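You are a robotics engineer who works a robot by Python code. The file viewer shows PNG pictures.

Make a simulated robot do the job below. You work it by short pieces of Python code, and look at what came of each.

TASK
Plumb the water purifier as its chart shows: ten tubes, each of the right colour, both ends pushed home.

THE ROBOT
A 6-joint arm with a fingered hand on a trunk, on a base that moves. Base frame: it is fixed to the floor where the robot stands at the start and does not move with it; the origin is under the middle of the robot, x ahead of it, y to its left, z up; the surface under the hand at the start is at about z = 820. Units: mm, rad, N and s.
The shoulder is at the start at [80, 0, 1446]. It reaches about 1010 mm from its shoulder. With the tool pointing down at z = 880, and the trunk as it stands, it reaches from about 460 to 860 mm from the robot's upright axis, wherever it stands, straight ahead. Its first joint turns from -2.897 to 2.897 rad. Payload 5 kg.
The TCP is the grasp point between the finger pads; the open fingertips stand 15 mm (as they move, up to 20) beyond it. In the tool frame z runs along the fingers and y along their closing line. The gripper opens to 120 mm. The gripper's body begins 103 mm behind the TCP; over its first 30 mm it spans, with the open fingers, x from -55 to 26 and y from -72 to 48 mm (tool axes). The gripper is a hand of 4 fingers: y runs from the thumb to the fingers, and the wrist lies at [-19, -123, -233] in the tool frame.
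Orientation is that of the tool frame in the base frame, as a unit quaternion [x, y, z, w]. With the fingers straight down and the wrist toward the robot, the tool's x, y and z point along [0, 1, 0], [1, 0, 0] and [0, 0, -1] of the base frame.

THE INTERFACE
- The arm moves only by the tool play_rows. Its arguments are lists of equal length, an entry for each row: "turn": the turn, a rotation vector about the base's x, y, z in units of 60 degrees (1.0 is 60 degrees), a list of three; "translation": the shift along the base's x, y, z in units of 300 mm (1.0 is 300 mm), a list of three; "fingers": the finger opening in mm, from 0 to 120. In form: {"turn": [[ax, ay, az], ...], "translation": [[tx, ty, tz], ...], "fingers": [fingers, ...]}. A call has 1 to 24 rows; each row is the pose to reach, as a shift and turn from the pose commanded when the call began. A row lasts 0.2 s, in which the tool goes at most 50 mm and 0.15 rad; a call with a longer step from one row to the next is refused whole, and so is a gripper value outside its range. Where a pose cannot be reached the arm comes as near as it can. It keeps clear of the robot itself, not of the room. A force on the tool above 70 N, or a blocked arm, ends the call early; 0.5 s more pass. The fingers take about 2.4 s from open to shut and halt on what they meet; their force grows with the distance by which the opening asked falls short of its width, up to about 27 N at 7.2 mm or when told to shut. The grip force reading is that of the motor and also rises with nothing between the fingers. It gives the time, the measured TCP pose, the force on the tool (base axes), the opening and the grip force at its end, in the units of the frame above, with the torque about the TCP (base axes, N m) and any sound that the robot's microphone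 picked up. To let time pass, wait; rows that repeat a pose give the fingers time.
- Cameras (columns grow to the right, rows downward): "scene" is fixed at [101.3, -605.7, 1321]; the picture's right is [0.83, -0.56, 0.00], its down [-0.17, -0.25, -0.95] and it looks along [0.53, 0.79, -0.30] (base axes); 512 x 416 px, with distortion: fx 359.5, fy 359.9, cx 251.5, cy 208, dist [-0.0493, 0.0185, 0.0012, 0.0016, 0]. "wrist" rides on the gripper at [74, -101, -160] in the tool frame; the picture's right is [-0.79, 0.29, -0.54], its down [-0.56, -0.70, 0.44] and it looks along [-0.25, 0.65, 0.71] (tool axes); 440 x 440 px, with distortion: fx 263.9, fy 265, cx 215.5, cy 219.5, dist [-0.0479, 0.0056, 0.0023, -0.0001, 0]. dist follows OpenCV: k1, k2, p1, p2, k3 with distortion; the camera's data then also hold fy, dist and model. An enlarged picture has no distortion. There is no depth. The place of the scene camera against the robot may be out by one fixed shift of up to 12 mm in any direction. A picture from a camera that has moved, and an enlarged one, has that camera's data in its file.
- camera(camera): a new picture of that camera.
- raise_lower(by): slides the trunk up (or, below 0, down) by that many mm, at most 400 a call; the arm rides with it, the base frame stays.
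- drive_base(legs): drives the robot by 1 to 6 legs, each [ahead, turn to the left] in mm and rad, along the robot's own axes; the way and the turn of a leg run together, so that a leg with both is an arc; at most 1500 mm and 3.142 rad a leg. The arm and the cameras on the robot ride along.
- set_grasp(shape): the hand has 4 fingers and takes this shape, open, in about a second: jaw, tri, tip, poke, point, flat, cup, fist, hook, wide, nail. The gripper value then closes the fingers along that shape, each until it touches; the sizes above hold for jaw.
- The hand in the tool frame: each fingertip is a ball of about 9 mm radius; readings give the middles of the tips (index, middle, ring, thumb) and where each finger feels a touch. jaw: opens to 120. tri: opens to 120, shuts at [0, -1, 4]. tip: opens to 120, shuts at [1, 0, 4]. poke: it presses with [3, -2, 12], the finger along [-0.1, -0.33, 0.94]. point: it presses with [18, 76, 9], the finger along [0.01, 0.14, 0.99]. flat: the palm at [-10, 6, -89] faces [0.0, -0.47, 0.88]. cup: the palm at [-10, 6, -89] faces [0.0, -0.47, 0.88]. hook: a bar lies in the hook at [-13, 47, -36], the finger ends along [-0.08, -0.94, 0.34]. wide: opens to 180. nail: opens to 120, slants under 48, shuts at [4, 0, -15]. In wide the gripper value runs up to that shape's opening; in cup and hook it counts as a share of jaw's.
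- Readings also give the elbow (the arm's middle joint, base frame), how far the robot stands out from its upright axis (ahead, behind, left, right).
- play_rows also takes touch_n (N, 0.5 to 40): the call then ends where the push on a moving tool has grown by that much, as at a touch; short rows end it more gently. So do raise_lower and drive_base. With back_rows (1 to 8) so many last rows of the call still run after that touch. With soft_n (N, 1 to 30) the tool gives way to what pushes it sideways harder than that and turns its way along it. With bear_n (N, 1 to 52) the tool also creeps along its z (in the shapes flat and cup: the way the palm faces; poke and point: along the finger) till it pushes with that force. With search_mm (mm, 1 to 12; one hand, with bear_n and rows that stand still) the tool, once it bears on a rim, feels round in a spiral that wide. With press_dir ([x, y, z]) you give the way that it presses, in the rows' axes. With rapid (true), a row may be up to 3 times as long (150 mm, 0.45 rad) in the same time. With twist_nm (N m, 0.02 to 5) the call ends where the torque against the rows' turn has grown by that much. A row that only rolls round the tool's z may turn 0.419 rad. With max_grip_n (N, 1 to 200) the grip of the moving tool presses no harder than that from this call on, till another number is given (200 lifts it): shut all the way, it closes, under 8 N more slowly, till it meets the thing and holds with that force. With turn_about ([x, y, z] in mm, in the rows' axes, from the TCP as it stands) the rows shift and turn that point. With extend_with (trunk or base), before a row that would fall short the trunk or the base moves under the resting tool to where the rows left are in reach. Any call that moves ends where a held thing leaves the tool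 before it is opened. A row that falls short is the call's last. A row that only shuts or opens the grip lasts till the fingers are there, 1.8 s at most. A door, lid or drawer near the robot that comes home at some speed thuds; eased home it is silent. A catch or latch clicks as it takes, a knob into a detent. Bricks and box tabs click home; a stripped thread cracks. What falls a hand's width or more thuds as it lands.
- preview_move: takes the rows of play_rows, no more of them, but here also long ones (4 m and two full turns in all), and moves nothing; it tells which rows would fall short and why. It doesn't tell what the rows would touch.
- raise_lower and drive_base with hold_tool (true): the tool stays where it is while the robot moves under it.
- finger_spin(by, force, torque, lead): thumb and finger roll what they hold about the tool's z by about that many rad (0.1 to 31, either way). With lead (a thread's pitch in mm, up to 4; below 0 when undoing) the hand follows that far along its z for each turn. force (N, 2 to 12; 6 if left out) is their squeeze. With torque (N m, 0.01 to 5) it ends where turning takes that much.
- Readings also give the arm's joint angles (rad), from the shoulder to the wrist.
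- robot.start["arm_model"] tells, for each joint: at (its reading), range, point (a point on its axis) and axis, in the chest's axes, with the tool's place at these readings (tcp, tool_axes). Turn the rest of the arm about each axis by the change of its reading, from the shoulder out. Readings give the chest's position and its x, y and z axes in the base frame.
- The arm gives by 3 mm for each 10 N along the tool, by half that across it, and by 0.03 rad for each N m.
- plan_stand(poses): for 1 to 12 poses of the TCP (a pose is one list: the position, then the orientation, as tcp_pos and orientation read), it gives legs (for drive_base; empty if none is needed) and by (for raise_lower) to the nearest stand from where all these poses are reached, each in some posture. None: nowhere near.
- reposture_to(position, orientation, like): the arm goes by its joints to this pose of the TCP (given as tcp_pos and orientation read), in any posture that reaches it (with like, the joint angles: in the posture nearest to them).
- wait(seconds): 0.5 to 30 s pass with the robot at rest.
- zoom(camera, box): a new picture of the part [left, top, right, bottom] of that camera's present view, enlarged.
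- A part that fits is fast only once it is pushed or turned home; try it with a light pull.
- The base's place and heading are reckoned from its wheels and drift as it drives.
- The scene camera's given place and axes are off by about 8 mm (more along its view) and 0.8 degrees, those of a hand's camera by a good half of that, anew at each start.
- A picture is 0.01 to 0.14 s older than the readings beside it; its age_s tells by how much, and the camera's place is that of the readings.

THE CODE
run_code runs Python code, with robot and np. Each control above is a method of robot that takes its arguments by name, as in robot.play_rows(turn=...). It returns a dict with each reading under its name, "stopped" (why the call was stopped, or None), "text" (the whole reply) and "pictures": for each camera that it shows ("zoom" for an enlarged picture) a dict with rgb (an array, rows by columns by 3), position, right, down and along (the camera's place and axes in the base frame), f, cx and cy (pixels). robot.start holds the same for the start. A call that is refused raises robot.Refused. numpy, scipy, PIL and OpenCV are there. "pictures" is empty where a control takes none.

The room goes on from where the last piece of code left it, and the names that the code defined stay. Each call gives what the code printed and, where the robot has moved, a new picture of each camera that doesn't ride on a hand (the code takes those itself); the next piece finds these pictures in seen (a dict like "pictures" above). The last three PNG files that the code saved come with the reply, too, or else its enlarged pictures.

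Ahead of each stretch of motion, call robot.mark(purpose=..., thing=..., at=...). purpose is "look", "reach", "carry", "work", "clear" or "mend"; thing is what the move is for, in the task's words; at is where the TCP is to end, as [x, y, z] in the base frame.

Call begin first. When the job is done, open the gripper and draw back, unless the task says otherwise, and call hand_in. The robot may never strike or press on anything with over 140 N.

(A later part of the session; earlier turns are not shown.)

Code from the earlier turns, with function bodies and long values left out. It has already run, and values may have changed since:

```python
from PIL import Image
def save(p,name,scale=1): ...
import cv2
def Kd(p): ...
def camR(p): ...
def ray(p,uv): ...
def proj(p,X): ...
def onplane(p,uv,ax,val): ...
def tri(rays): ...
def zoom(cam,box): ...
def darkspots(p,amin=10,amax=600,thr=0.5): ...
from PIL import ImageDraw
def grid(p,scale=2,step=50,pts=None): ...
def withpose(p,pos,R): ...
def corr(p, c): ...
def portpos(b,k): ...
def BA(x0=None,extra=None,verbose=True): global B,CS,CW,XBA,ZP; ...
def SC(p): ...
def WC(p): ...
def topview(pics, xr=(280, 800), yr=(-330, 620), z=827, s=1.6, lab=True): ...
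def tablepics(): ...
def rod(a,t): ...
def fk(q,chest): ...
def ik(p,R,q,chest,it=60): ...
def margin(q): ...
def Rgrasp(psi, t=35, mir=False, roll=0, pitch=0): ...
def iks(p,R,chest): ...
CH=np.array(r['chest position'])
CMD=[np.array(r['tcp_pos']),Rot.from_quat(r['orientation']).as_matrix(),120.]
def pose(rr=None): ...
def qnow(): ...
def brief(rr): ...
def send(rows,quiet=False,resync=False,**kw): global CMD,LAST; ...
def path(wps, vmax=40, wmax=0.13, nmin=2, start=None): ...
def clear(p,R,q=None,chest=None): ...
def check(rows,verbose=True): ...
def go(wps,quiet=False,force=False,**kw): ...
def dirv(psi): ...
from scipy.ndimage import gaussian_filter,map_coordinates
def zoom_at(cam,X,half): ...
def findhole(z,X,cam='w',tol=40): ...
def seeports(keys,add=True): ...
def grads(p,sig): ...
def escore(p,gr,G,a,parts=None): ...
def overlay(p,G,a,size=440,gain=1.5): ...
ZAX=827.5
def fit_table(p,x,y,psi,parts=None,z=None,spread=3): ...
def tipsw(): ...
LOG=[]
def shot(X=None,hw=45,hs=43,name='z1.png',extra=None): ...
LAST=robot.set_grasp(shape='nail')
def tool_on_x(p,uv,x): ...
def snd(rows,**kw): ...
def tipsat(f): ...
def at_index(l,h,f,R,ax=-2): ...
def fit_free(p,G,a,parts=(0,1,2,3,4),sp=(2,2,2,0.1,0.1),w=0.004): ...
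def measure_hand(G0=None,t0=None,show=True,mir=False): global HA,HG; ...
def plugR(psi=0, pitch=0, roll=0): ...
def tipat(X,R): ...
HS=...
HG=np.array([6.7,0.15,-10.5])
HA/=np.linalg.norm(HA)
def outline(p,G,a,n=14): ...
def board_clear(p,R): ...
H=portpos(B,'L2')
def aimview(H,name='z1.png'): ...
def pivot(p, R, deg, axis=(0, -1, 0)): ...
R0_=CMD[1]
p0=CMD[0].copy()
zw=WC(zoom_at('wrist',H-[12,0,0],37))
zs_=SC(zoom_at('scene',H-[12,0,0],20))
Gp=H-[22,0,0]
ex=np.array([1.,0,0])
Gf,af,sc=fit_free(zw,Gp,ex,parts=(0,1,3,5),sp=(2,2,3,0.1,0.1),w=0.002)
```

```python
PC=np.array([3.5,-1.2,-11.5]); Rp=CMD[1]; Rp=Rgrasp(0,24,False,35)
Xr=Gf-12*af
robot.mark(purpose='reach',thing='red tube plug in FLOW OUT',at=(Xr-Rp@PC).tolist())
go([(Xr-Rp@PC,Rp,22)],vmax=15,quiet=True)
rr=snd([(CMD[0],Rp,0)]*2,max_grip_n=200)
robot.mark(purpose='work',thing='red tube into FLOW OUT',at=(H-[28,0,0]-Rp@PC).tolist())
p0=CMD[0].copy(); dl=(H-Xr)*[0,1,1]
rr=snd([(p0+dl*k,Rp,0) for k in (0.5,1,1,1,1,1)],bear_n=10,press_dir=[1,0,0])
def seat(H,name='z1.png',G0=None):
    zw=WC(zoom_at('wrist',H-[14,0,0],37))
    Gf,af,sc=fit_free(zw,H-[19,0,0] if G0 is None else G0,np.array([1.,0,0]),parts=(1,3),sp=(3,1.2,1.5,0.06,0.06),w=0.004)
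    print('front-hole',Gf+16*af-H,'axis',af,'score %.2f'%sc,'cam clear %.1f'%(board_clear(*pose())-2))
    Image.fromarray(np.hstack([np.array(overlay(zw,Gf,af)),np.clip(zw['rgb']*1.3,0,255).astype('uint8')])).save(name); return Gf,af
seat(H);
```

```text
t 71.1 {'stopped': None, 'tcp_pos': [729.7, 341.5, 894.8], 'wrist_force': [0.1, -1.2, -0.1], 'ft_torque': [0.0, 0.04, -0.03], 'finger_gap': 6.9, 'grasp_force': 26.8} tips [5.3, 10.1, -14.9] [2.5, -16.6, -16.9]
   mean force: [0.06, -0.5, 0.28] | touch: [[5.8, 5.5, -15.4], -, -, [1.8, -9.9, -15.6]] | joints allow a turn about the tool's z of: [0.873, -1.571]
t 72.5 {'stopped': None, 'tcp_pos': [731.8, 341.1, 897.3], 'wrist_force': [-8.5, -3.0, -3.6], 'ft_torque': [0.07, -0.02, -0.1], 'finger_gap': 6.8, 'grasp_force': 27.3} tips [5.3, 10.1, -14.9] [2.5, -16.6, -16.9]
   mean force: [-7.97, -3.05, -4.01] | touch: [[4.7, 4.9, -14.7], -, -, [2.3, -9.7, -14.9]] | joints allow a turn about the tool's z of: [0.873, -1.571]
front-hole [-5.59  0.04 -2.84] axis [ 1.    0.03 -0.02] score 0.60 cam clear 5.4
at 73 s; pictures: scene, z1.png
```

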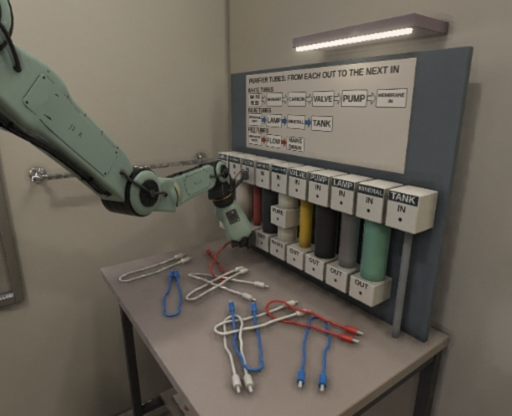

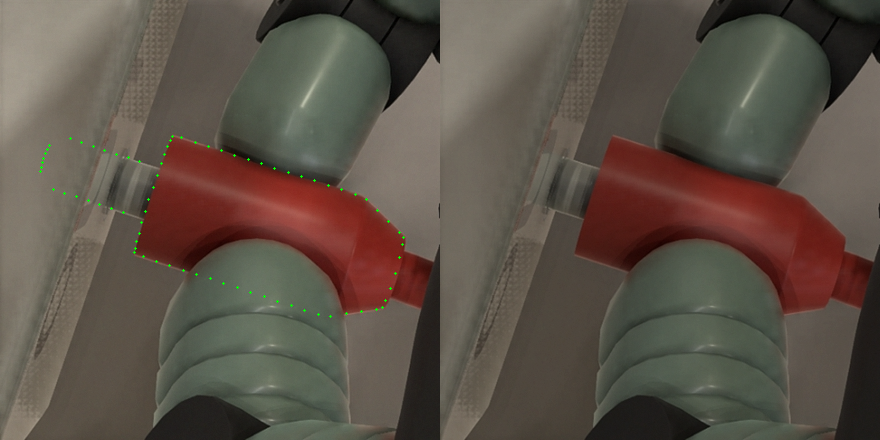

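```python
def sync():
    global CMD
    CMD=[*pose(),CMD[2]]
robot.mark(purpose='mend',thing='red tube plug in FLOW OUT',at=(CMD[0]-[12,0,0]).tolist())
p0=CMD[0].copy(); R0_=CMD[1]
rr=snd([(p0+[-4,-1.5,-2],R0_,0),(p0+[-4,-1.5,-2],R0_,19),(p0+[-10,-1.5,-2],R0_,19),(p0+[-17,-1.5,-2],R0_,19),(p0+[-17,-1.5,-2],R0_,19)]); sync()
Gf,af=seat(H); p_,R_=pose(); print('pinch rel G',p_+R_@PC-Gf)
```

```text
t 74.5 {'stopped': None, 'tcp_pos': [717.6, 340.5, 896.0], 'wrist_force': [0.5, 0.9, -0.7], 'ft_torque': [0.02, 0.0, -0.03], 'finger_gap': 20.4, 'grasp_force': 0.0} tips [3.6, 18.8, -13.8] [3.0, -20.4, -15.3]
   joints allow a turn about the tool's z of: [1.222, -1.745]
front-hole [-4.43 -0.16 -3.83] axis [1.   0.01 0.  ] score 0.76 cam clear 20.6
pinch rel G [-14.2   -0.69   0.66]
at 75 s; pictures: scene, z1.png
```

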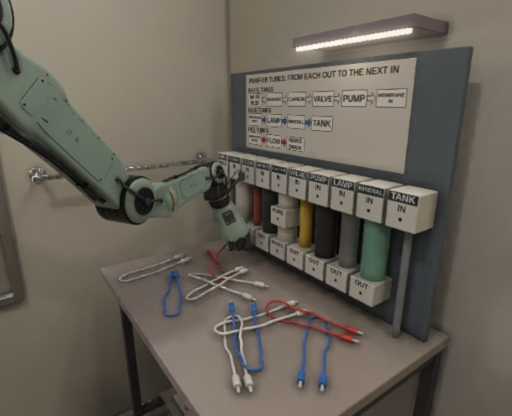

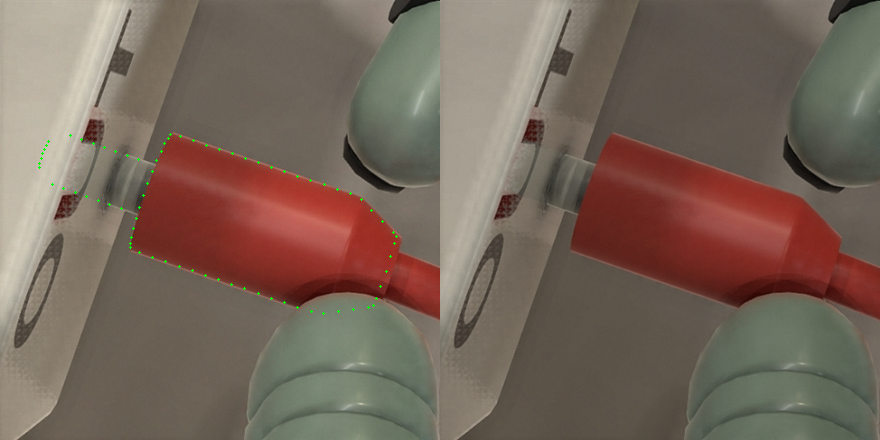

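```python
robot.mark(purpose='work',thing='red tube into FLOW OUT',at=(CMD[0]+[7,0,0]).tolist())
p0=CMD[0]+[1.5,0.5,0.5]; R0_=CMD[1]
rr=snd([(p0,R0_,0)]*2)
rr=snd([(p0,R0_,0)]*7,bear_n=18,press_dir=[1,0,0]); seat(H,'z1.png')
rr=snd([(CMD[0],CMD[1],0)]*6,bear_n=30,press_dir=[1,0,0]); seat(H,'z2.png');
```

```text
t 75.5 {'stopped': None, 'tcp_pos': [721.3, 341.5, 896.5], 'wrist_force': [-0.4, 0.7, -0.2], 'ft_torque': [0.03, 0.02, -0.01], 'finger_gap': 10.2, 'grasp_force': 27.0} tips [5.8, 12.4, -15.9] [2.7, -17.7, -16.7]
   touch: [[4.7, 4.2, -14.2], -, -, [5.5, -9.8, -13.3]] | joints allow a turn about the tool's z of: [1.222, -1.745]
t 77.2 {'stopped': None, 'tcp_pos': [726.7, 341.6, 896.6], 'wrist_force': [-15.7, -0.1, 2.2], 'ft_torque': [0.01, -0.18, -0.12], 'finger_gap': 6.2, 'grasp_force': 26.6} tips [4.9, 10.4, -15.3] [0.4, -14.9, -16.9]
   mean force: [-10.38, -0.51, 0.41] | touch: [[5.3, 5.3, -14.0], -, -, [2.5, -9.4, -14.0]] | joints allow a turn about the tool's z of: [0.873, -1.571] | heard: snap
front-hole [ 1.19 -0.51 -3.92] axis [ 1.    0.01 -0.09] score 0.70 cam clear 11.4
t 78.6 {'stopped': None, 'tcp_pos': [729.8, 342.0, 897.1], 'wrist_force': [-28.6, -1.0, 2.9], 'ft_torque': [0.02, -0.3, -0.23], 'finger_gap': 7.1, 'grasp_force': 26.9} tips [5.1, 10.8, -15.1] [-1.7, -13.3, -17.8]
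   mean force: [-24.73, -0.59, 2.54] | touch: [[5.1, 4.6, -13.4], -, -, [0.0, -9.5, -16.1]] | joints allow a turn about the tool's z of: [0.698, -1.571]
front-hole [ 1.82 -1.13 -5.06] axis [ 1.    0.02 -0.09] score 0.68 cam clear 8.1
at 79 s; pictures: scene, z1.png, z2.png
```

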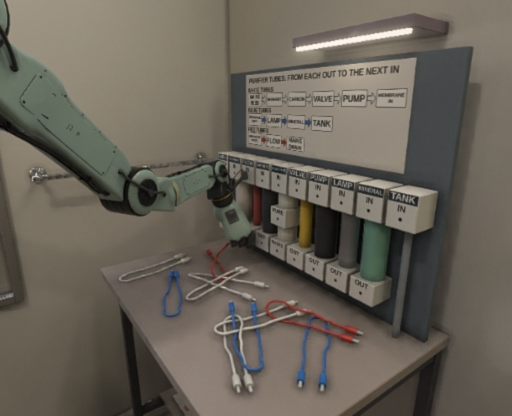

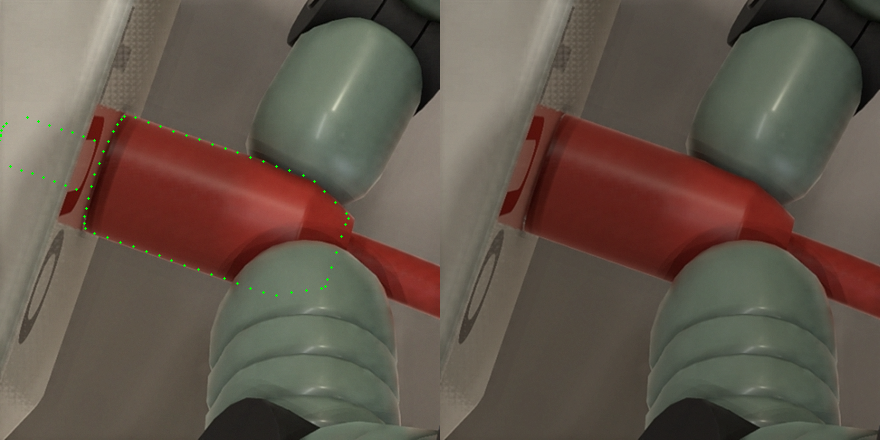

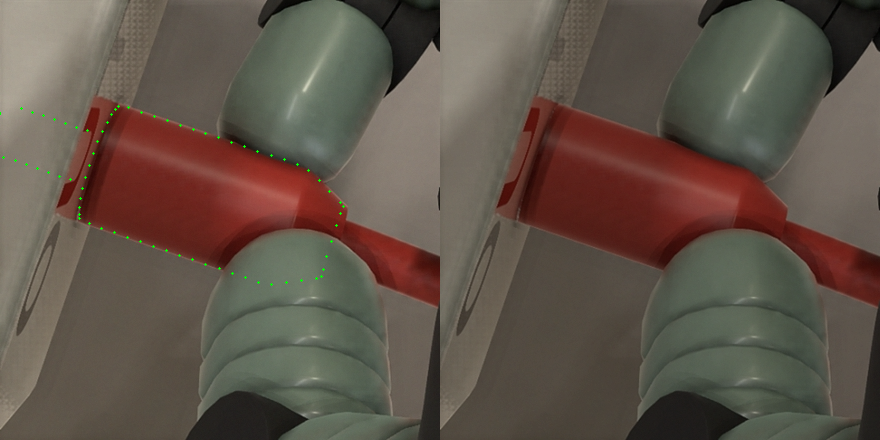

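```python
robot.mark(purpose='work',thing='red tube in FLOW OUT: light pull',at=(CMD[0]-[3,0,0]).tolist())
p0=CMD[0].copy(); R0_=CMD[1]
rr=snd([(p0-[d,0,0],R0_,0) for d in (7,13,17,18,18)]); seat(H)
```

```text
t 79.7 {'stopped': None, 'tcp_pos': [727.1, 341.1, 898.2], 'wrist_force': [5.0, 0.1, 0.3], 'ft_torque': [0.0, 0.04, 0.04], 'finger_gap': 5.4, 'grasp_force': 27.3} tips [4.7, 10.1, -14.5] [0.4, -15.2, -17.0]
   touch: [[5.0, 5.1, -13.4], -, -, [2.6, -8.8, -13.5]] | joints allow a turn about the tool's z of: [1.047, -1.745]
front-hole [-0.13 -0.14 -5.98] axis [ 0.99  0.01 -0.11] score 0.68 cam clear 11.2
at 80 s; pictures: scene, z1.png
```

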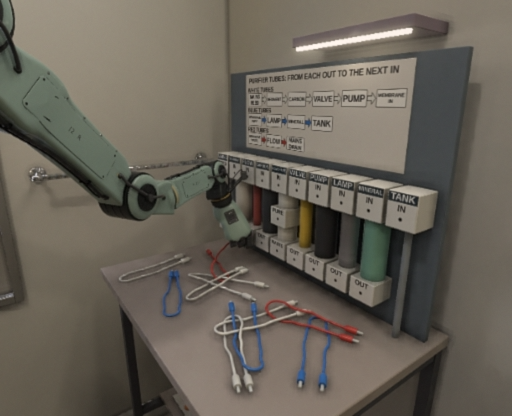

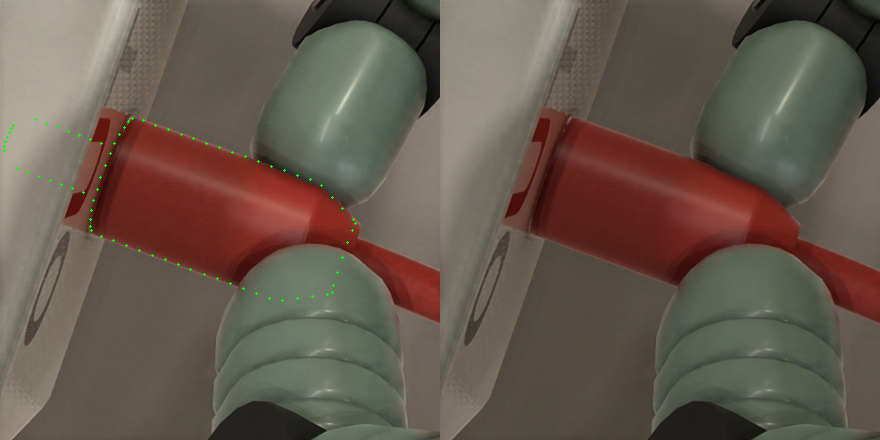

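```python
def wristpics():
    ps=[WC(robot.camera(camera='wrist')['pictures']['wrist'])]
    return ps
wp=wristpics()
Image.fromarray(np.hstack([np.array(topview(wp,xr=(430,780),yr=(180,580),s=1.8)),np.array(topview(tablepics(),xr=(430,780),yr=(180,580),s=1.8))])).save('z1.png')
```

```text
at 80 s; pictures: z1.png
```

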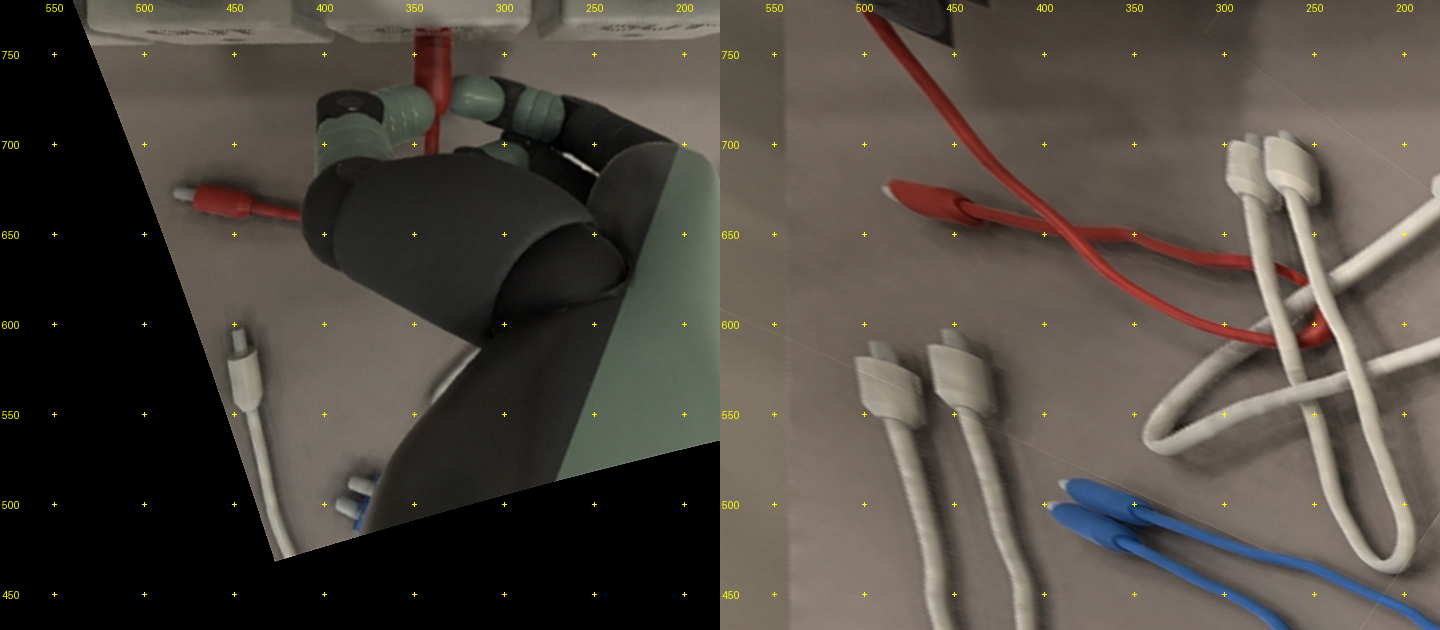

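```python
def look_table(x,y,psi,half=45,parts=None,spread=3,z=None):
    zp=WC(zoom_at('wrist',np.array([x,y,z or ZAX])+6*dirv(psi),half)); v,sc=fit_table(zp,x,y,psi,parts,z,spread); print('plug',v,'score %.2f'%sc)
    return v,sc,zp
v,sc,zp=look_table(670,455,82)
PN=np.array([3.6,0,-15.5])
def grasp_pose(v,t=28,mir=False,dpsi=0,back=3,h=829.8,roll=0):
    R=Rgrasp(v[2]+dpsi,t,mir,roll); return np.array([v[0],v[1],h])-back*dirv(v[2])-R@PN,R
T,Rn=grasp_pose(v,28,dpsi=-3)
robot.mark(purpose='clear',thing='red tube plug in FLOW OUT',at=(pose()[0]+[-25,0,25]).tolist())
p0=CMD[0].copy(); R0_=CMD[1]
rr=snd([(p0+[2,0,0],R0_,26)],quiet=True); sync()
robot.mark(purpose='reach',thing='red tube, other plug',at=T.tolist())
p0=CMD[0].copy()
go([(p0+R0_@[0,0,-22]+[-8,0,0],R0_,26),(np.array([672,400,905.]),Rgrasp(40,28,False,15),26),(T+[0,0,32]-8*dirv(v[2]),Rn,25)],vmax=32,wmax=0.135); sync()
v,sc,zp=look_table(*v); overlay(zp,np.r_[v[:2],ZAX],dirv(v[2])).save('z1.png')
```

```text
plug [667.67 453.13  78.92] score 0.79
rows 14 ik True joint margin 0.51 max dq 0.11 q [-0.68  0.49  1.01 -0.37 -0.78  1.26] clear table/board/wall [ 32.  22. 150.]
t 83.8 {'stopped': None, 'tcp_pos': [667.8, 445.6, 847.1], 'wrist_force': [-0.7, 0.3, -0.7], 'ft_torque': [-0.03, 0.01, 0.0], 'finger_gap': 25.2, 'grasp_force': 0.0} tips [4.4, 21.7, -13.7] [3.9, -22.8, -16.2]
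   joints allow a turn about the tool's z of: [0.873, -0.524]
plug [673.   454.5   77.42] score 0.68
at 84 s; pictures: scene, z1.png
```

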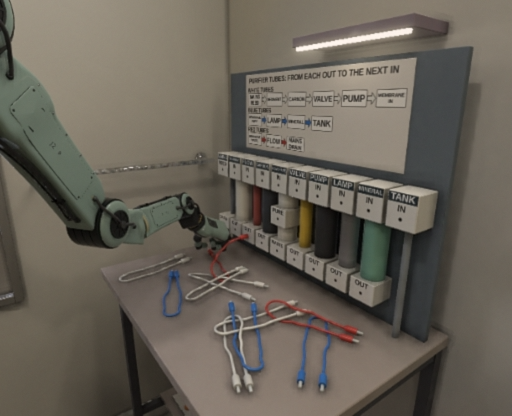

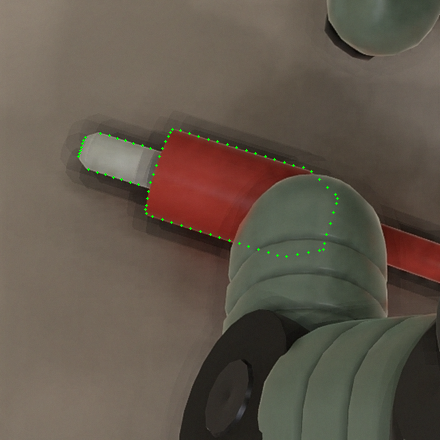

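```python
DOWN=[0,0,-1]
def descend_close(T,R,f=25,show=True):
    rr=go([(T+[0,0,9],R,f),(T+[0,0,0.5],R,f)],vmax=14,quiet=True); brief(rr); LOG.append((dict(rr),None,None))
    rr=snd([(CMD[0],R,f)]*2+[(CMD[0],R,0)]*2,bear_n=3,press_dir=DOWN,max_grip_n=5); print('tips z',tipsw()[:,2])
    return rr
T,Rn=grasp_pose(v,28,dpsi=-1)
robot.mark(purpose='reach',thing='red tube, other plug',at=T.tolist())
descend_close(T,Rn)
robot.mark(purpose='carry',thing='red tube, other plug',at=(portpos(B,'L0')-[30,0,10]).tolist())
p0=CMD[0].copy(); R0_=CMD[1]
rr=snd([(p0+[0,0,dz],R0_,0) for dz in (5,12,20,26)],max_grip_n=200); sync()
zw,Gf,af=measure_hand([6.5,-1,-11],27); overlay(zw,Gf,af).save('z1.png')
```

```text
t 85.3 {'stopped': None, 'tcp_pos': [674.8, 455.8, 815.4], 'wrist_force': [-1.3, 0.7, 2.0], 'ft_torque': [0.01, 0.05, -0.01], 'finger_gap': 25.2, 'grasp_force': 0.0} tips [4.4, 21.7, -13.7] [3.9, -22.8, -16.2]
   touch: [-, -, -, [-1.4, -21.0, -6.1]] | joints allow a turn about the tool's z of: [0.524, -0.349]
t 86.7 {'stopped': None, 'tcp_pos': [674.4, 455.9, 814.9], 'wrist_force': [0.2, 0.7, 2.8], 'ft_torque': [-0.04, 0.04, -0.03], 'finger_gap': 10.3, 'grasp_force': 4.4} tips [5.1, 12.1, -13.5] [2.9, -18.4, -17.3]
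   mean force: [-0.61, 0.17, 3.36] | touch: [[4.3, 6.1, -13.1], -, -, [-0.7, -12.8, -10.0]] | joints allow a turn about the tool's z of: [0.524, -0.349]
tips z [829.23 831.5 ]
t 88.0 {'stopped': None, 'tcp_pos': [672.4, 455.4, 840.5], 'wrist_force': [-0.5, -0.5, -0.7], 'ft_torque': [0.02, 0.0, 0.02], 'finger_gap': 5.8, 'grasp_force': 12.2} tips [5.6, 10.4, -14.2] [2.9, -17.1, -16.9]
   touch: [[4.9, 4.1, -12.7], -, -, [4.3, -10.2, -13.9]] | joints allow a turn about the tool's z of: [0.698, -0.524]
in hand G [ 4.88 -2.02 -9.96] t 27.4 yaw -6.2 score 0.68 | world tip [674.12 485.3  851.82] axis [0.13 0.99 0.01]
at 88 s; pictures: scene, z1.png
```

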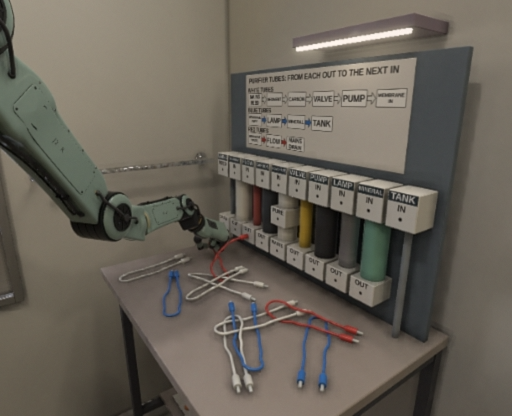

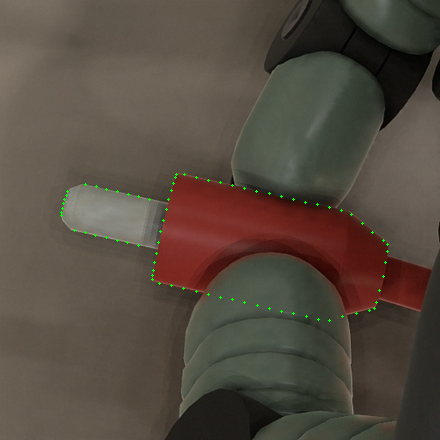

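```python
H=portpos(B,'L0'); ROLL=62; Ri=plugR(0,0,ROLL); Rm=plugR(40,0,28)
print(H,'camera clearance at home',board_clear(tipat(H+[14,0,0],Ri),Ri)+H[0]-B[0])
go([(tipat([695,492,895],Rm),Rm,0),(tipat(H-[22,0,0],Ri),Ri,0),(tipat(H-[8,0,0],Ri),Ri,0)],vmax=30,wmax=0.13); sync()
Gf,af,z,b=aimview(H)
```

```text
[749.22 491.26 909.68] camera clearance at home 2.2778569991402264
rows 17 ik True joint margin 0.36 max dq 0.10 q [-0.64  0.79  0.69  0.1  -1.03  2.62] clear table/board/wall [ 28.  16. 106.]
t 92.4 {'stopped': None, 'tcp_pos': [713.1, 499.8, 902.2], 'wrist_force': [0.4, -0.2, 0.1], 'ft_torque': [0.03, -0.03, 0.02], 'finger_gap': 3.1, 'grasp_force': 13.9} tips [7.3, 10.2, -12.9] [2.2, -16.6, -15.6]
   touch: [[4.5, 4.3, -10.1], -, -, [4.6, -10.4, -9.5]] | joints allow a turn about the tool's z of: [0.349, -1.571]
in hand G [ 3.76 -0.72 -8.38] t 24.7 yaw -9.5 score 0.63 | world tip [742.57 491.6  909.37] axis [ 1.   -0.02  0.07]
hole None tip-hole [-6.65  0.34 -0.31]
at 92 s; pictures: scene, z1.png
```

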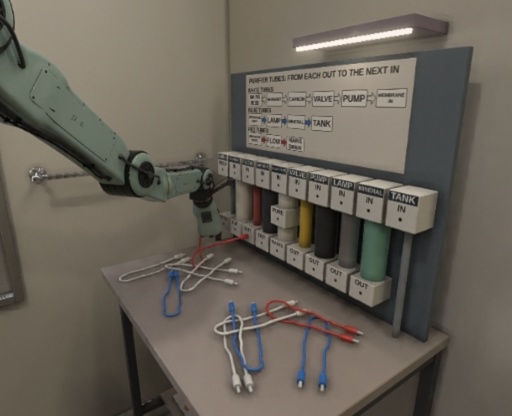

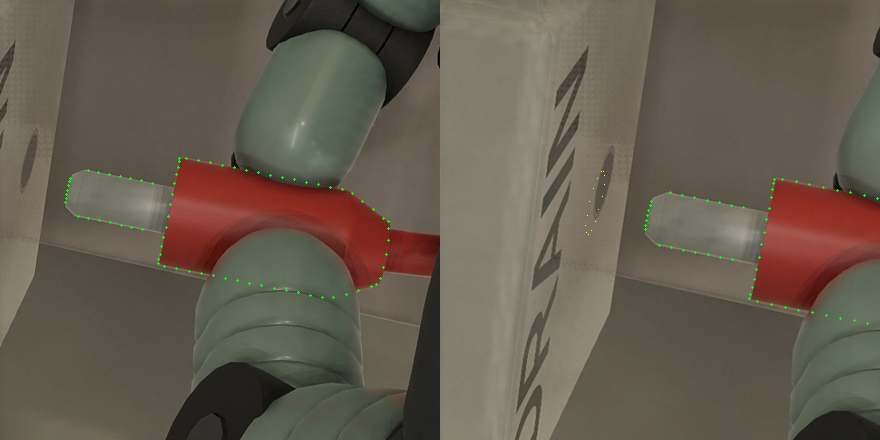

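```python
CYL=[7,28,12,26,28,17,29,22,30,7]
def board_dist(C):
    C=np.atleast_2d(C); d=825-C[:,0]
    for i in range(10):
        P=portpos(B,'U%d'%i); boxes=[(1086,1186)]+([(884,946)] if i<9 else [])+([(985,1047)] if i==4 else [])
        for z0,z1 in boxes:
            q=np.stack([P[0]-C[:,0],np.abs(C[:,1]-P[1])-36,np.maximum(z0-C[:,2],C[:,2]-z1)],1)
            d=np.minimum(d,np.linalg.norm(np.maximum(q,0),axis=1)+np.minimum(q.max(1),0))
        q=np.stack([np.hypot(C[:,0]-P[0]-35,C[:,1]-P[1])-CYL[i],np.maximum((900 if i<9 else 820)-C[:,2],C[:,2]-1100)],1)
        d=np.minimum(d,np.linalg.norm(np.maximum(q,0),axis=1)+np.minimum(q.max(1),0))
    return d
CAMS=np.array([[74+0.25*k,-101-0.65*k,-160-0.71*k] for k in (13,23,33)])
def board_clear(p,R): return (board_dist(p+CAMS@R.T)-12).min()+2
def clear(p,R):
    C=p+HS[:,:3]@R.T; rad=HS[:,3]
    return (C[:,2]-rad-820)[2:].min(),min((board_dist(C)-rad)[2:].min(),board_clear(p,R)-2),(np.where(C[:,2]+rad>1110,630,690)-C[:,1]-rad).min()
def hole_offset(z,H):
    # shift of the hole against the model, across the line of sight: (along x, lateral in the face)
    g=cv2.GaussianBlur(cv2.cvtColor(np.asarray(z['rgb']).astype('uint8'),cv2.COLOR_RGB2GRAY).astype('float32'),(0,0),0.8)
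    v=np.array(z['position'])-H; e=np.cross([1,0,0],v); e/=np.linalg.norm(e); e*=np.sign(e[1]+1e-9)
    an=np.linspace(0,2*np.pi,20,endpoint=False); c=np.c_[0*an,np.cos(an),np.sin(an)]
    inn=proj(z,H+np.vstack([c*3.1,c*2,c*1])); out=proj(z,H+np.vstack([c*5,c*6.5])); u0=proj(z,H); dx=proj(z,H+[1,0,0])-u0; dl=proj(z,H+e)-u0
    best=None
    for a in np.arange(-3.5,3.51,0.125):
        for b in np.arange(-5,5.1,0.25):
            s=a*dx+b*dl; i_=map_coordinates(g,(inn+s).T[::-1],order=1,mode='nearest'); o_=map_coordinates(g,(out+s).T[::-1],order=1,mode='nearest')
            sc=(np.percentile(o_,35)-np.percentile(i_,70))/np.median(o_)+0.5*(o_.mean()-i_.mean())/o_.mean()
            if best is None or sc>best[0]: best=(sc,a,b)
    return best[1]*np.array([1,0,0])+best[2]*e,best[0]
def aimview(H,name='z1.png'):
    zw,Gf,af=measure_hand()
    z=WC(zoom_at('wrist',H-[12,0,0],40)); im=overlay(z,Gf,af); d=ImageDraw.Draw(im)
    off,sc=hole_offset(z,H)
    for u,v in proj(z,[H+off+3.9*np.array([0,np.cos(t),np.sin(t)]) for t in np.linspace(0,6.28,16)]): d.point([u,v],fill=(255,255,0))
    print('hole offset',off,'score %.2f'%sc,'tip-hole',Gf+30*af-H-off)
    Image.fromarray(np.hstack([np.array(overlay(zw,Gf,af)),np.array(im)])).save(name); return Gf,af,H+off
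off,sc=hole_offset(z,H); print(off,sc)
for roll in (62,75,82,88):
    Ri=plugR(0,0,roll); print(roll,np.round(clear(tipat(H+[14,0,0],Ri),Ri),1))
ROLL=82; Ri=plugR(0,0,ROLL)
go([(tipat(H+off*[0,1,1]-[6,0,0],Ri),Ri,0)],wmax=0.1); sync()
Gf,af,Hs=aimview(H)
```

```text
[-0.38 -2.15 -1.28] 0.41288203
62 [ 47.  -13.6 175.8]
75 [ 34.2  -1.6 185.6]
82 [ 28.1   4.2 191. ]
88 [ 23.5   4.  193.7]
rows 6 ik True joint margin 0.40 max dq 0.12 q [-0.53  0.72  0.7   0.58 -0.9   2.34] clear table/board/wall [ 27.  15. 176.]
t 94.0 {'stopped': None, 'tcp_pos': [713.7, 498.0, 906.1], 'wrist_force': [0.1, -1.4, 0.1], 'ft_torque': [0.01, 0.01, 0.05], 'finger_gap': 3.0, 'grasp_force': 11.9} tips [5.6, 10.4, -12.8] [2.2, -16.6, -15.6]
   touch: [[4.0, 3.9, -10.5], -, -, [4.9, -10.6, -10.0]] | joints allow a turn about the tool's z of: [0.175, -1.047]
in hand G [ 3.31 -2.32 -6.54] t 25.0 yaw -8.9 score 0.56 | world tip [744.36 491.12 908.93] axis [ 1.    0.   -0.01]
hole offset [ 0.5  -0.16 -0.2 ] score 0.32 tip-hole [-5.37  0.02 -0.55]
at 94 s; pictures: scene, z1.png
```

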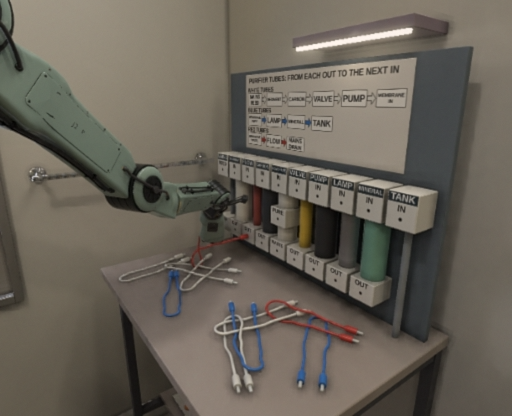

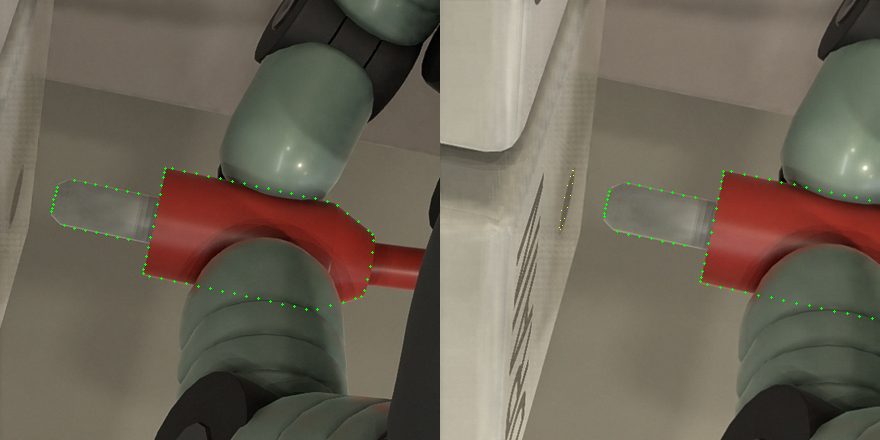

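```python
def heard(rr): return 'snap' in rr['text'] or 'click' in rr['text']
def enter(Gf,af,Hs,thing,depth=8.5,touch=6):
    d=Hs-(Gf+30*af); R0_=CMD[1]; p0=CMD[0]+d*[0,1,1]
    robot.mark(purpose='work',thing=thing,at=(p0+[d[0]+14,0,0]).tolist())
    xs=np.linspace(min(max(d[0]-3,0),d[0]/2),d[0]+depth,6)
    rr=snd([(p0+[x,0,0],R0_,0) for x in xs],touch_n=touch)
    p_,R_=pose(); print('depth by hand %.1f'%((p_+R_@(HG+30*HA))[0]-Hs[0])); return rr
def push(n=18,rows=7,shift=(0,0,0)):
    rr=snd([(CMD[0]+np.array(shift)*min(1,(i+1)/3),CMD[1],0) for i in range(rows)],bear_n=n,press_dir=[1,0,0])
    p_,R_=pose(); print('depth by hand %.1f'%((p_+R_@(HG+30*HA))[0]-Hs[0])); return rr
rr=enter(Gf,af,Hs,'red tube into MAINS DRAIN')
if not rr['stopped']: rr=push()
seat(H);
```

```text
t 95.7 {'stopped': None, 'tcp_pos': [725.0, 499.1, 907.3], 'wrist_force': [-3.3, -1.2, 1.0], 'ft_torque': [-0.05, -0.02, -0.01], 'finger_gap': 2.2, 'grasp_force': 27.1} tips [5.2, 10.1, -13.1] [1.3, -15.9, -15.4]
   touch: [[2.3, 3.9, -8.7], -, -, [5.0, -10.4, -8.8]] | joints allow a turn about the tool's z of: [0.175, -1.047]
depth by hand 5.9
t 97.4 {'stopped': None, 'tcp_pos': [735.5, 497.4, 905.5], 'wrist_force': [-16.6, -4.6, 5.6], 'ft_torque': [-0.04, -0.13, -0.14], 'finger_gap': 2.2, 'grasp_force': 26.8} tips [5.2, 10.1, -13.1] [0.1, -14.7, -15.4]
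   mean force: [-10.36, -2.91, 2.86] | touch: [[0.9, 3.4, -8.6], -, -, [5.3, -9.2, -8.4]] | joints allow a turn about the tool's z of: [0.0, -1.047] | heard: snap
depth by hand 16.4
front-hole [-1.37  1.67 -2.04] axis [ 1.    0.   -0.01] score 0.68 cam clear 10.0
at 98 s; pictures: scene, z1.png
```

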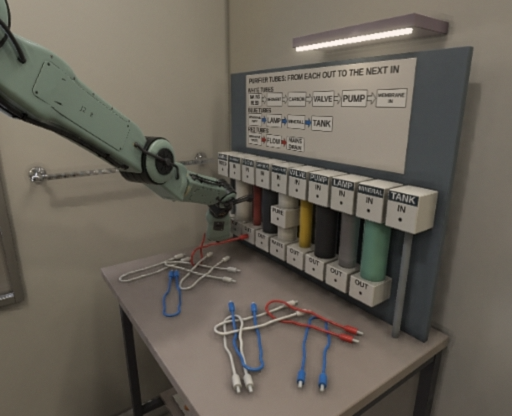

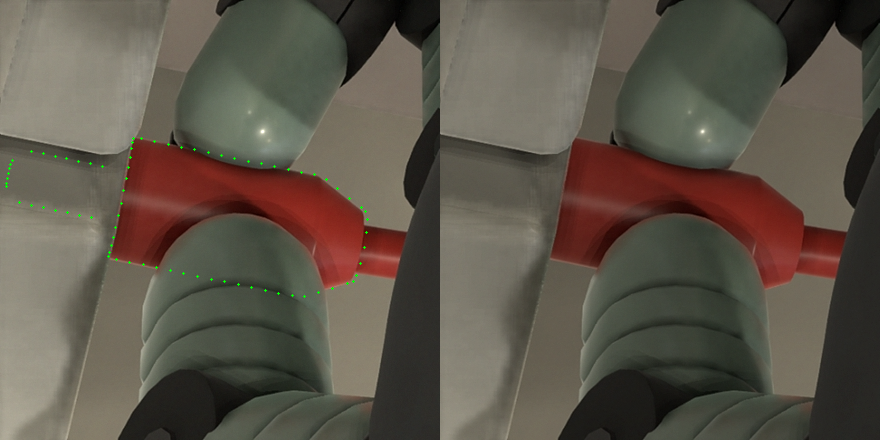

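```python
def pull(thing):
    F=LAST['wrist_force']; d=-F[0]*0.5+2.8; p0=CMD[0].copy(); R0_=CMD[1]; x0=pose()[0][0]; lat=np.array([0,F[1],F[2]])*0.25
    robot.mark(purpose='work',thing=thing+': light pull',at=(pose()[0]-[2,0,0]).tolist())
    rr=snd([(p0+lat-[d*k,0,0],R0_,0) for k in (0.55,1,1)]); print('pull %.1f N, hand moved %.1f'%(rr['wrist_force'][0],pose()[0][0]-x0)); return rr
pull('red tube in MAINS DRAIN')
TP=tablepics(); topview(TP,s=1.5).save('z1.png')
```

```text
t 98.7 {'stopped': None, 'tcp_pos': [734.1, 497.3, 906.9], 'wrist_force': [6.6, -0.6, -2.2], 'ft_torque': [0.03, -0.01, 0.1], 'finger_gap': 1.0, 'grasp_force': 26.4} tips [5.2, 9.7, -11.7] [0.4, -15.6, -15.8]
   touch: [[1.9, 5.2, -9.4], -, -, [4.6, -8.6, -8.9]] | joints allow a turn about the tool's z of: [0.175, -1.047]
pull 6.6 N, hand moved -1.4
at 99 s; pictures: scene, z1.png
```

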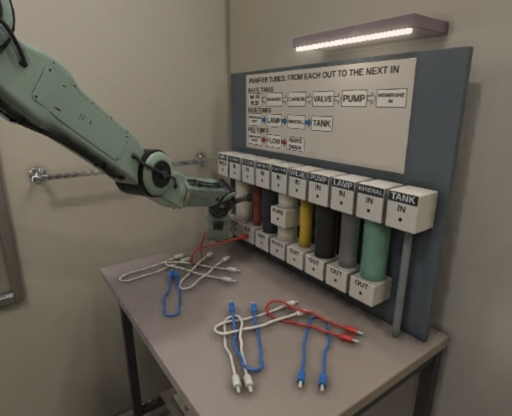

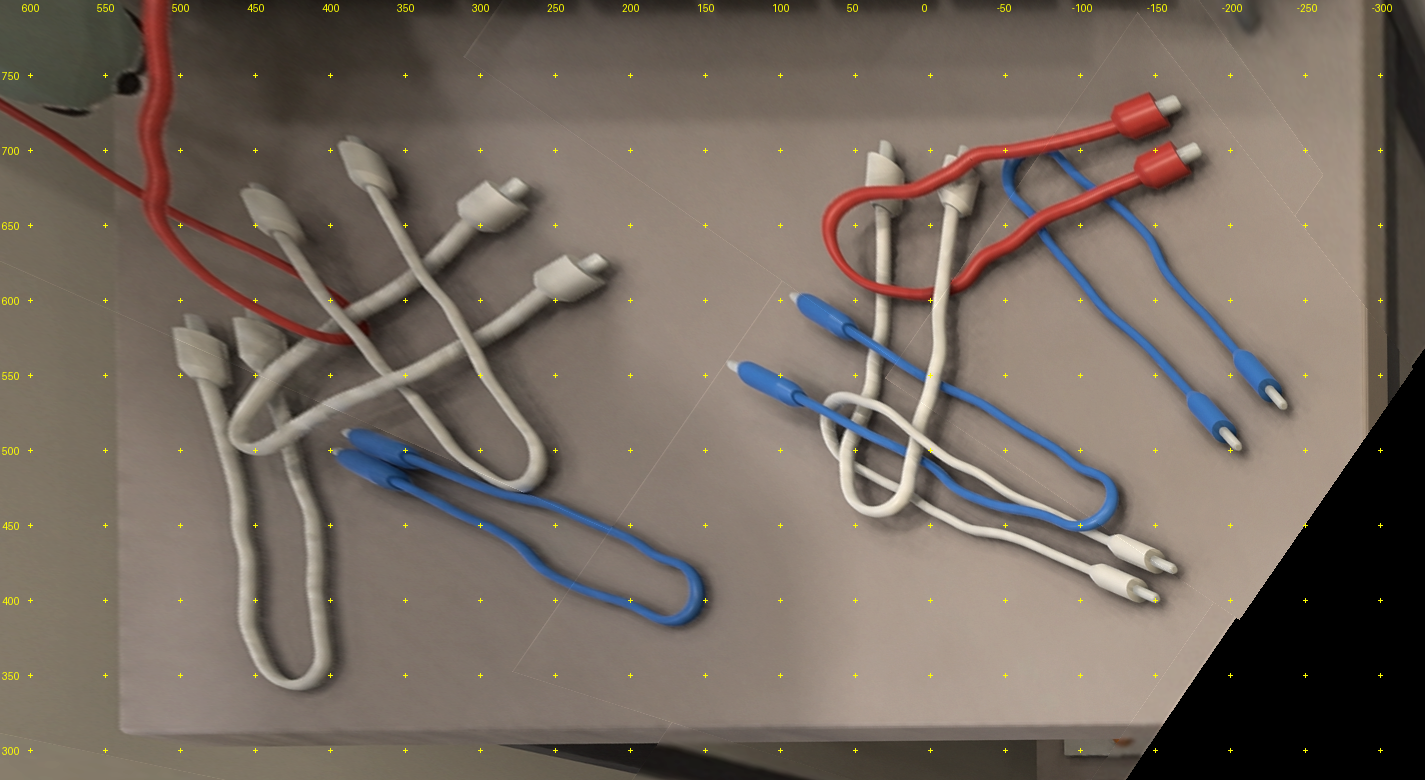

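```python
z=zoom('scene',[158,232,252,308]); Image.fromarray(np.clip(z['rgb']*1.4,0,255).astype('uint8')).resize((1280,1040),Image.BICUBIC).save('z1.png')
z=zoom('scene',[208,290,304,368]); Image.fromarray(np.clip(z['rgb']*1.4,0,255).astype('uint8')).resize((1024,832),Image.BICUBIC).save('z2.png')
```

```text
at 99 s; pictures: z1.png, z2.png
```

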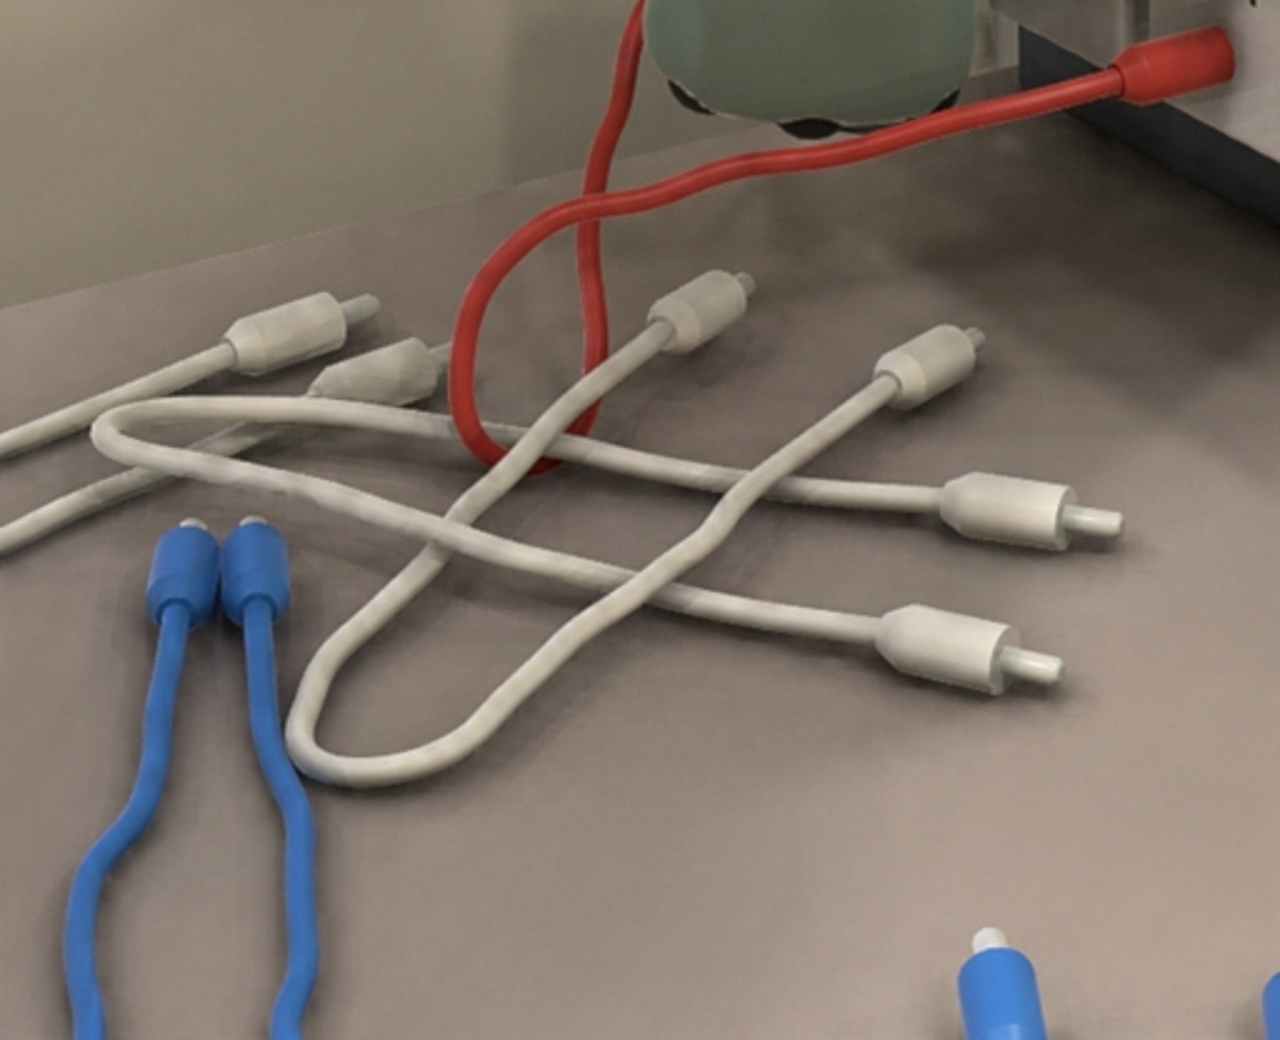

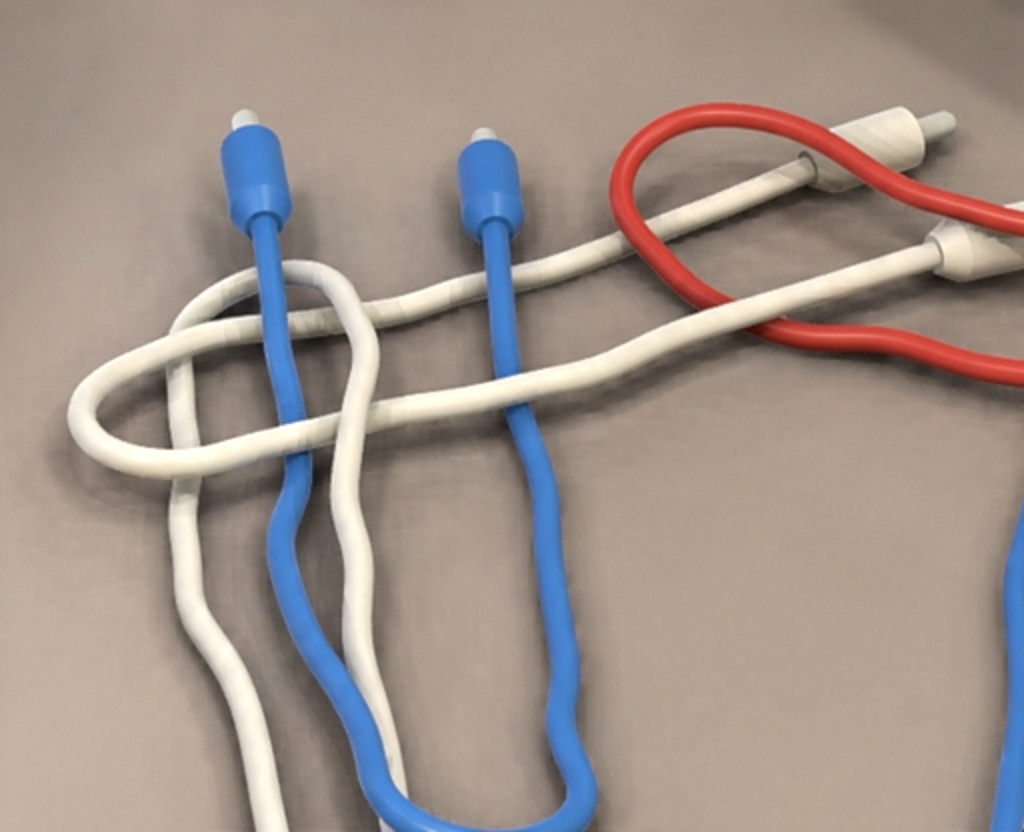

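```python
def scene_plug(x,y,psi,spread=5):
    zp=SC(zoom_at('scene',np.array([x,y,ZAX]),20)); v,sc=fit_table(zp,x,y,psi,spread=spread); print('scene plug',v,'score %.2f'%sc); return v,sc,zp
ims=[]; VS={}
for k,g in {'W2a':(658,440,35),'W2b':(688,375,28),'W3b':(615,240,-68)}.items():
    v,sc,zp=scene_plug(*g); VS[k]=v; ims.append(np.array(overlay(zp,np.r_[v[:2],ZAX],dirv(v[2]),size=330)))
Image.fromarray(np.hstack(ims)).save('z1.png')
def best_q(p,R,dz=0):
    s_=[q for q in iks(p,R,CH+[0,0,dz]) if q[4]<0.0]
    return (s_[0].round(2).tolist(),round(float(margin(s_[0])),2)) if s_ else None
for dz in (0,-40,-80):
    T,Rn=grasp_pose(VS['W2a'],28); print(dz,'W2a',best_q(T,Rn,dz))
    T,Rn=grasp_pose(VS['W2b'],28); print(dz,'W2b',best_q(T,Rn,dz))
    for k,roll in (('U3',30),('U3',60),('L1',35),('U0',60),('L3',30)):
        R=Rgrasp(0,24,False,roll); print('   ',k,roll,best_q(portpos(B,k)-[18,0,0]-R@PC,R,dz))
```

```text
scene plug [651.11 434.34  25.99] score 0.62
scene plug [682.07 371.8   22.65] score 0.64
scene plug [612.39 242.31 -59.93] score 0.75
0 W2a None
0 W2b None
    U3 30 ([-0.46, 0.75, 1.45, -0.31, -1.94, 2.11], 0.06)
    U3 60 ([-0.27, 0.62, 1.6, 0.24, -1.79, 2.27], 0.21)
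    L1 35 ([-0.64, 0.9, 0.54, -0.27, -1.22, 2.53], 0.48)
    U0 60 ([-0.62, 0.87, 1.11, 0.08, -1.51, 2.53], 0.47)
    L3 30 ([-0.46, 0.6, 1.1, -0.29, -1.47, 2.26], 0.53)
-40 W2a ([-0.88, 0.83, 0.4, -0.84, -1.25, 2.45], 0.37)
-40 W2b ([-0.78, 0.71, 0.64, -0.81, -1.3, 2.34], 0.6)
    U3 30 ([-0.46, 0.8, 1.47, -0.32, -2.02, 2.09], -0.01)
    U3 60 ([-0.27, 0.68, 1.63, 0.24, -1.88, 2.29], 0.13)
    L1 35 ([-0.64, 0.86, 0.74, -0.26, -1.38, 2.48], 0.52)
    U0 60 ([-0.62, 0.91, 1.15, 0.08, -1.59, 2.53], 0.42)
    L3 30 ([-0.46, 0.61, 1.2, -0.29, -1.58, 2.23], 0.43)
-80 W2a ([-0.88, 0.74, 0.71, -0.8, -1.4, 2.29], 0.61)
-80 W2b ([-0.78, 0.67, 0.85, -0.79, -1.41, 2.22], 0.6)
    U3 30 ([-0.46, 0.86, 1.48, -0.33, -2.09, 2.06], -0.08)
    U3 60 ([-0.27, 0.74, 1.65, 0.25, -1.96, 2.31], 0.05)
    L1 35 ([-0.64, 0.85, 0.86, -0.26, -1.49, 2.45], 0.51)
    U0 60 ([-0.62, 0.96, 1.18, 0.08, -1.66, 2.54], 0.34)
    L3 30 ([-0.46, 0.63, 1.29, -0.29, -1.68, 2.2], 0.33)
at 99 s; pictures: z1.png
```

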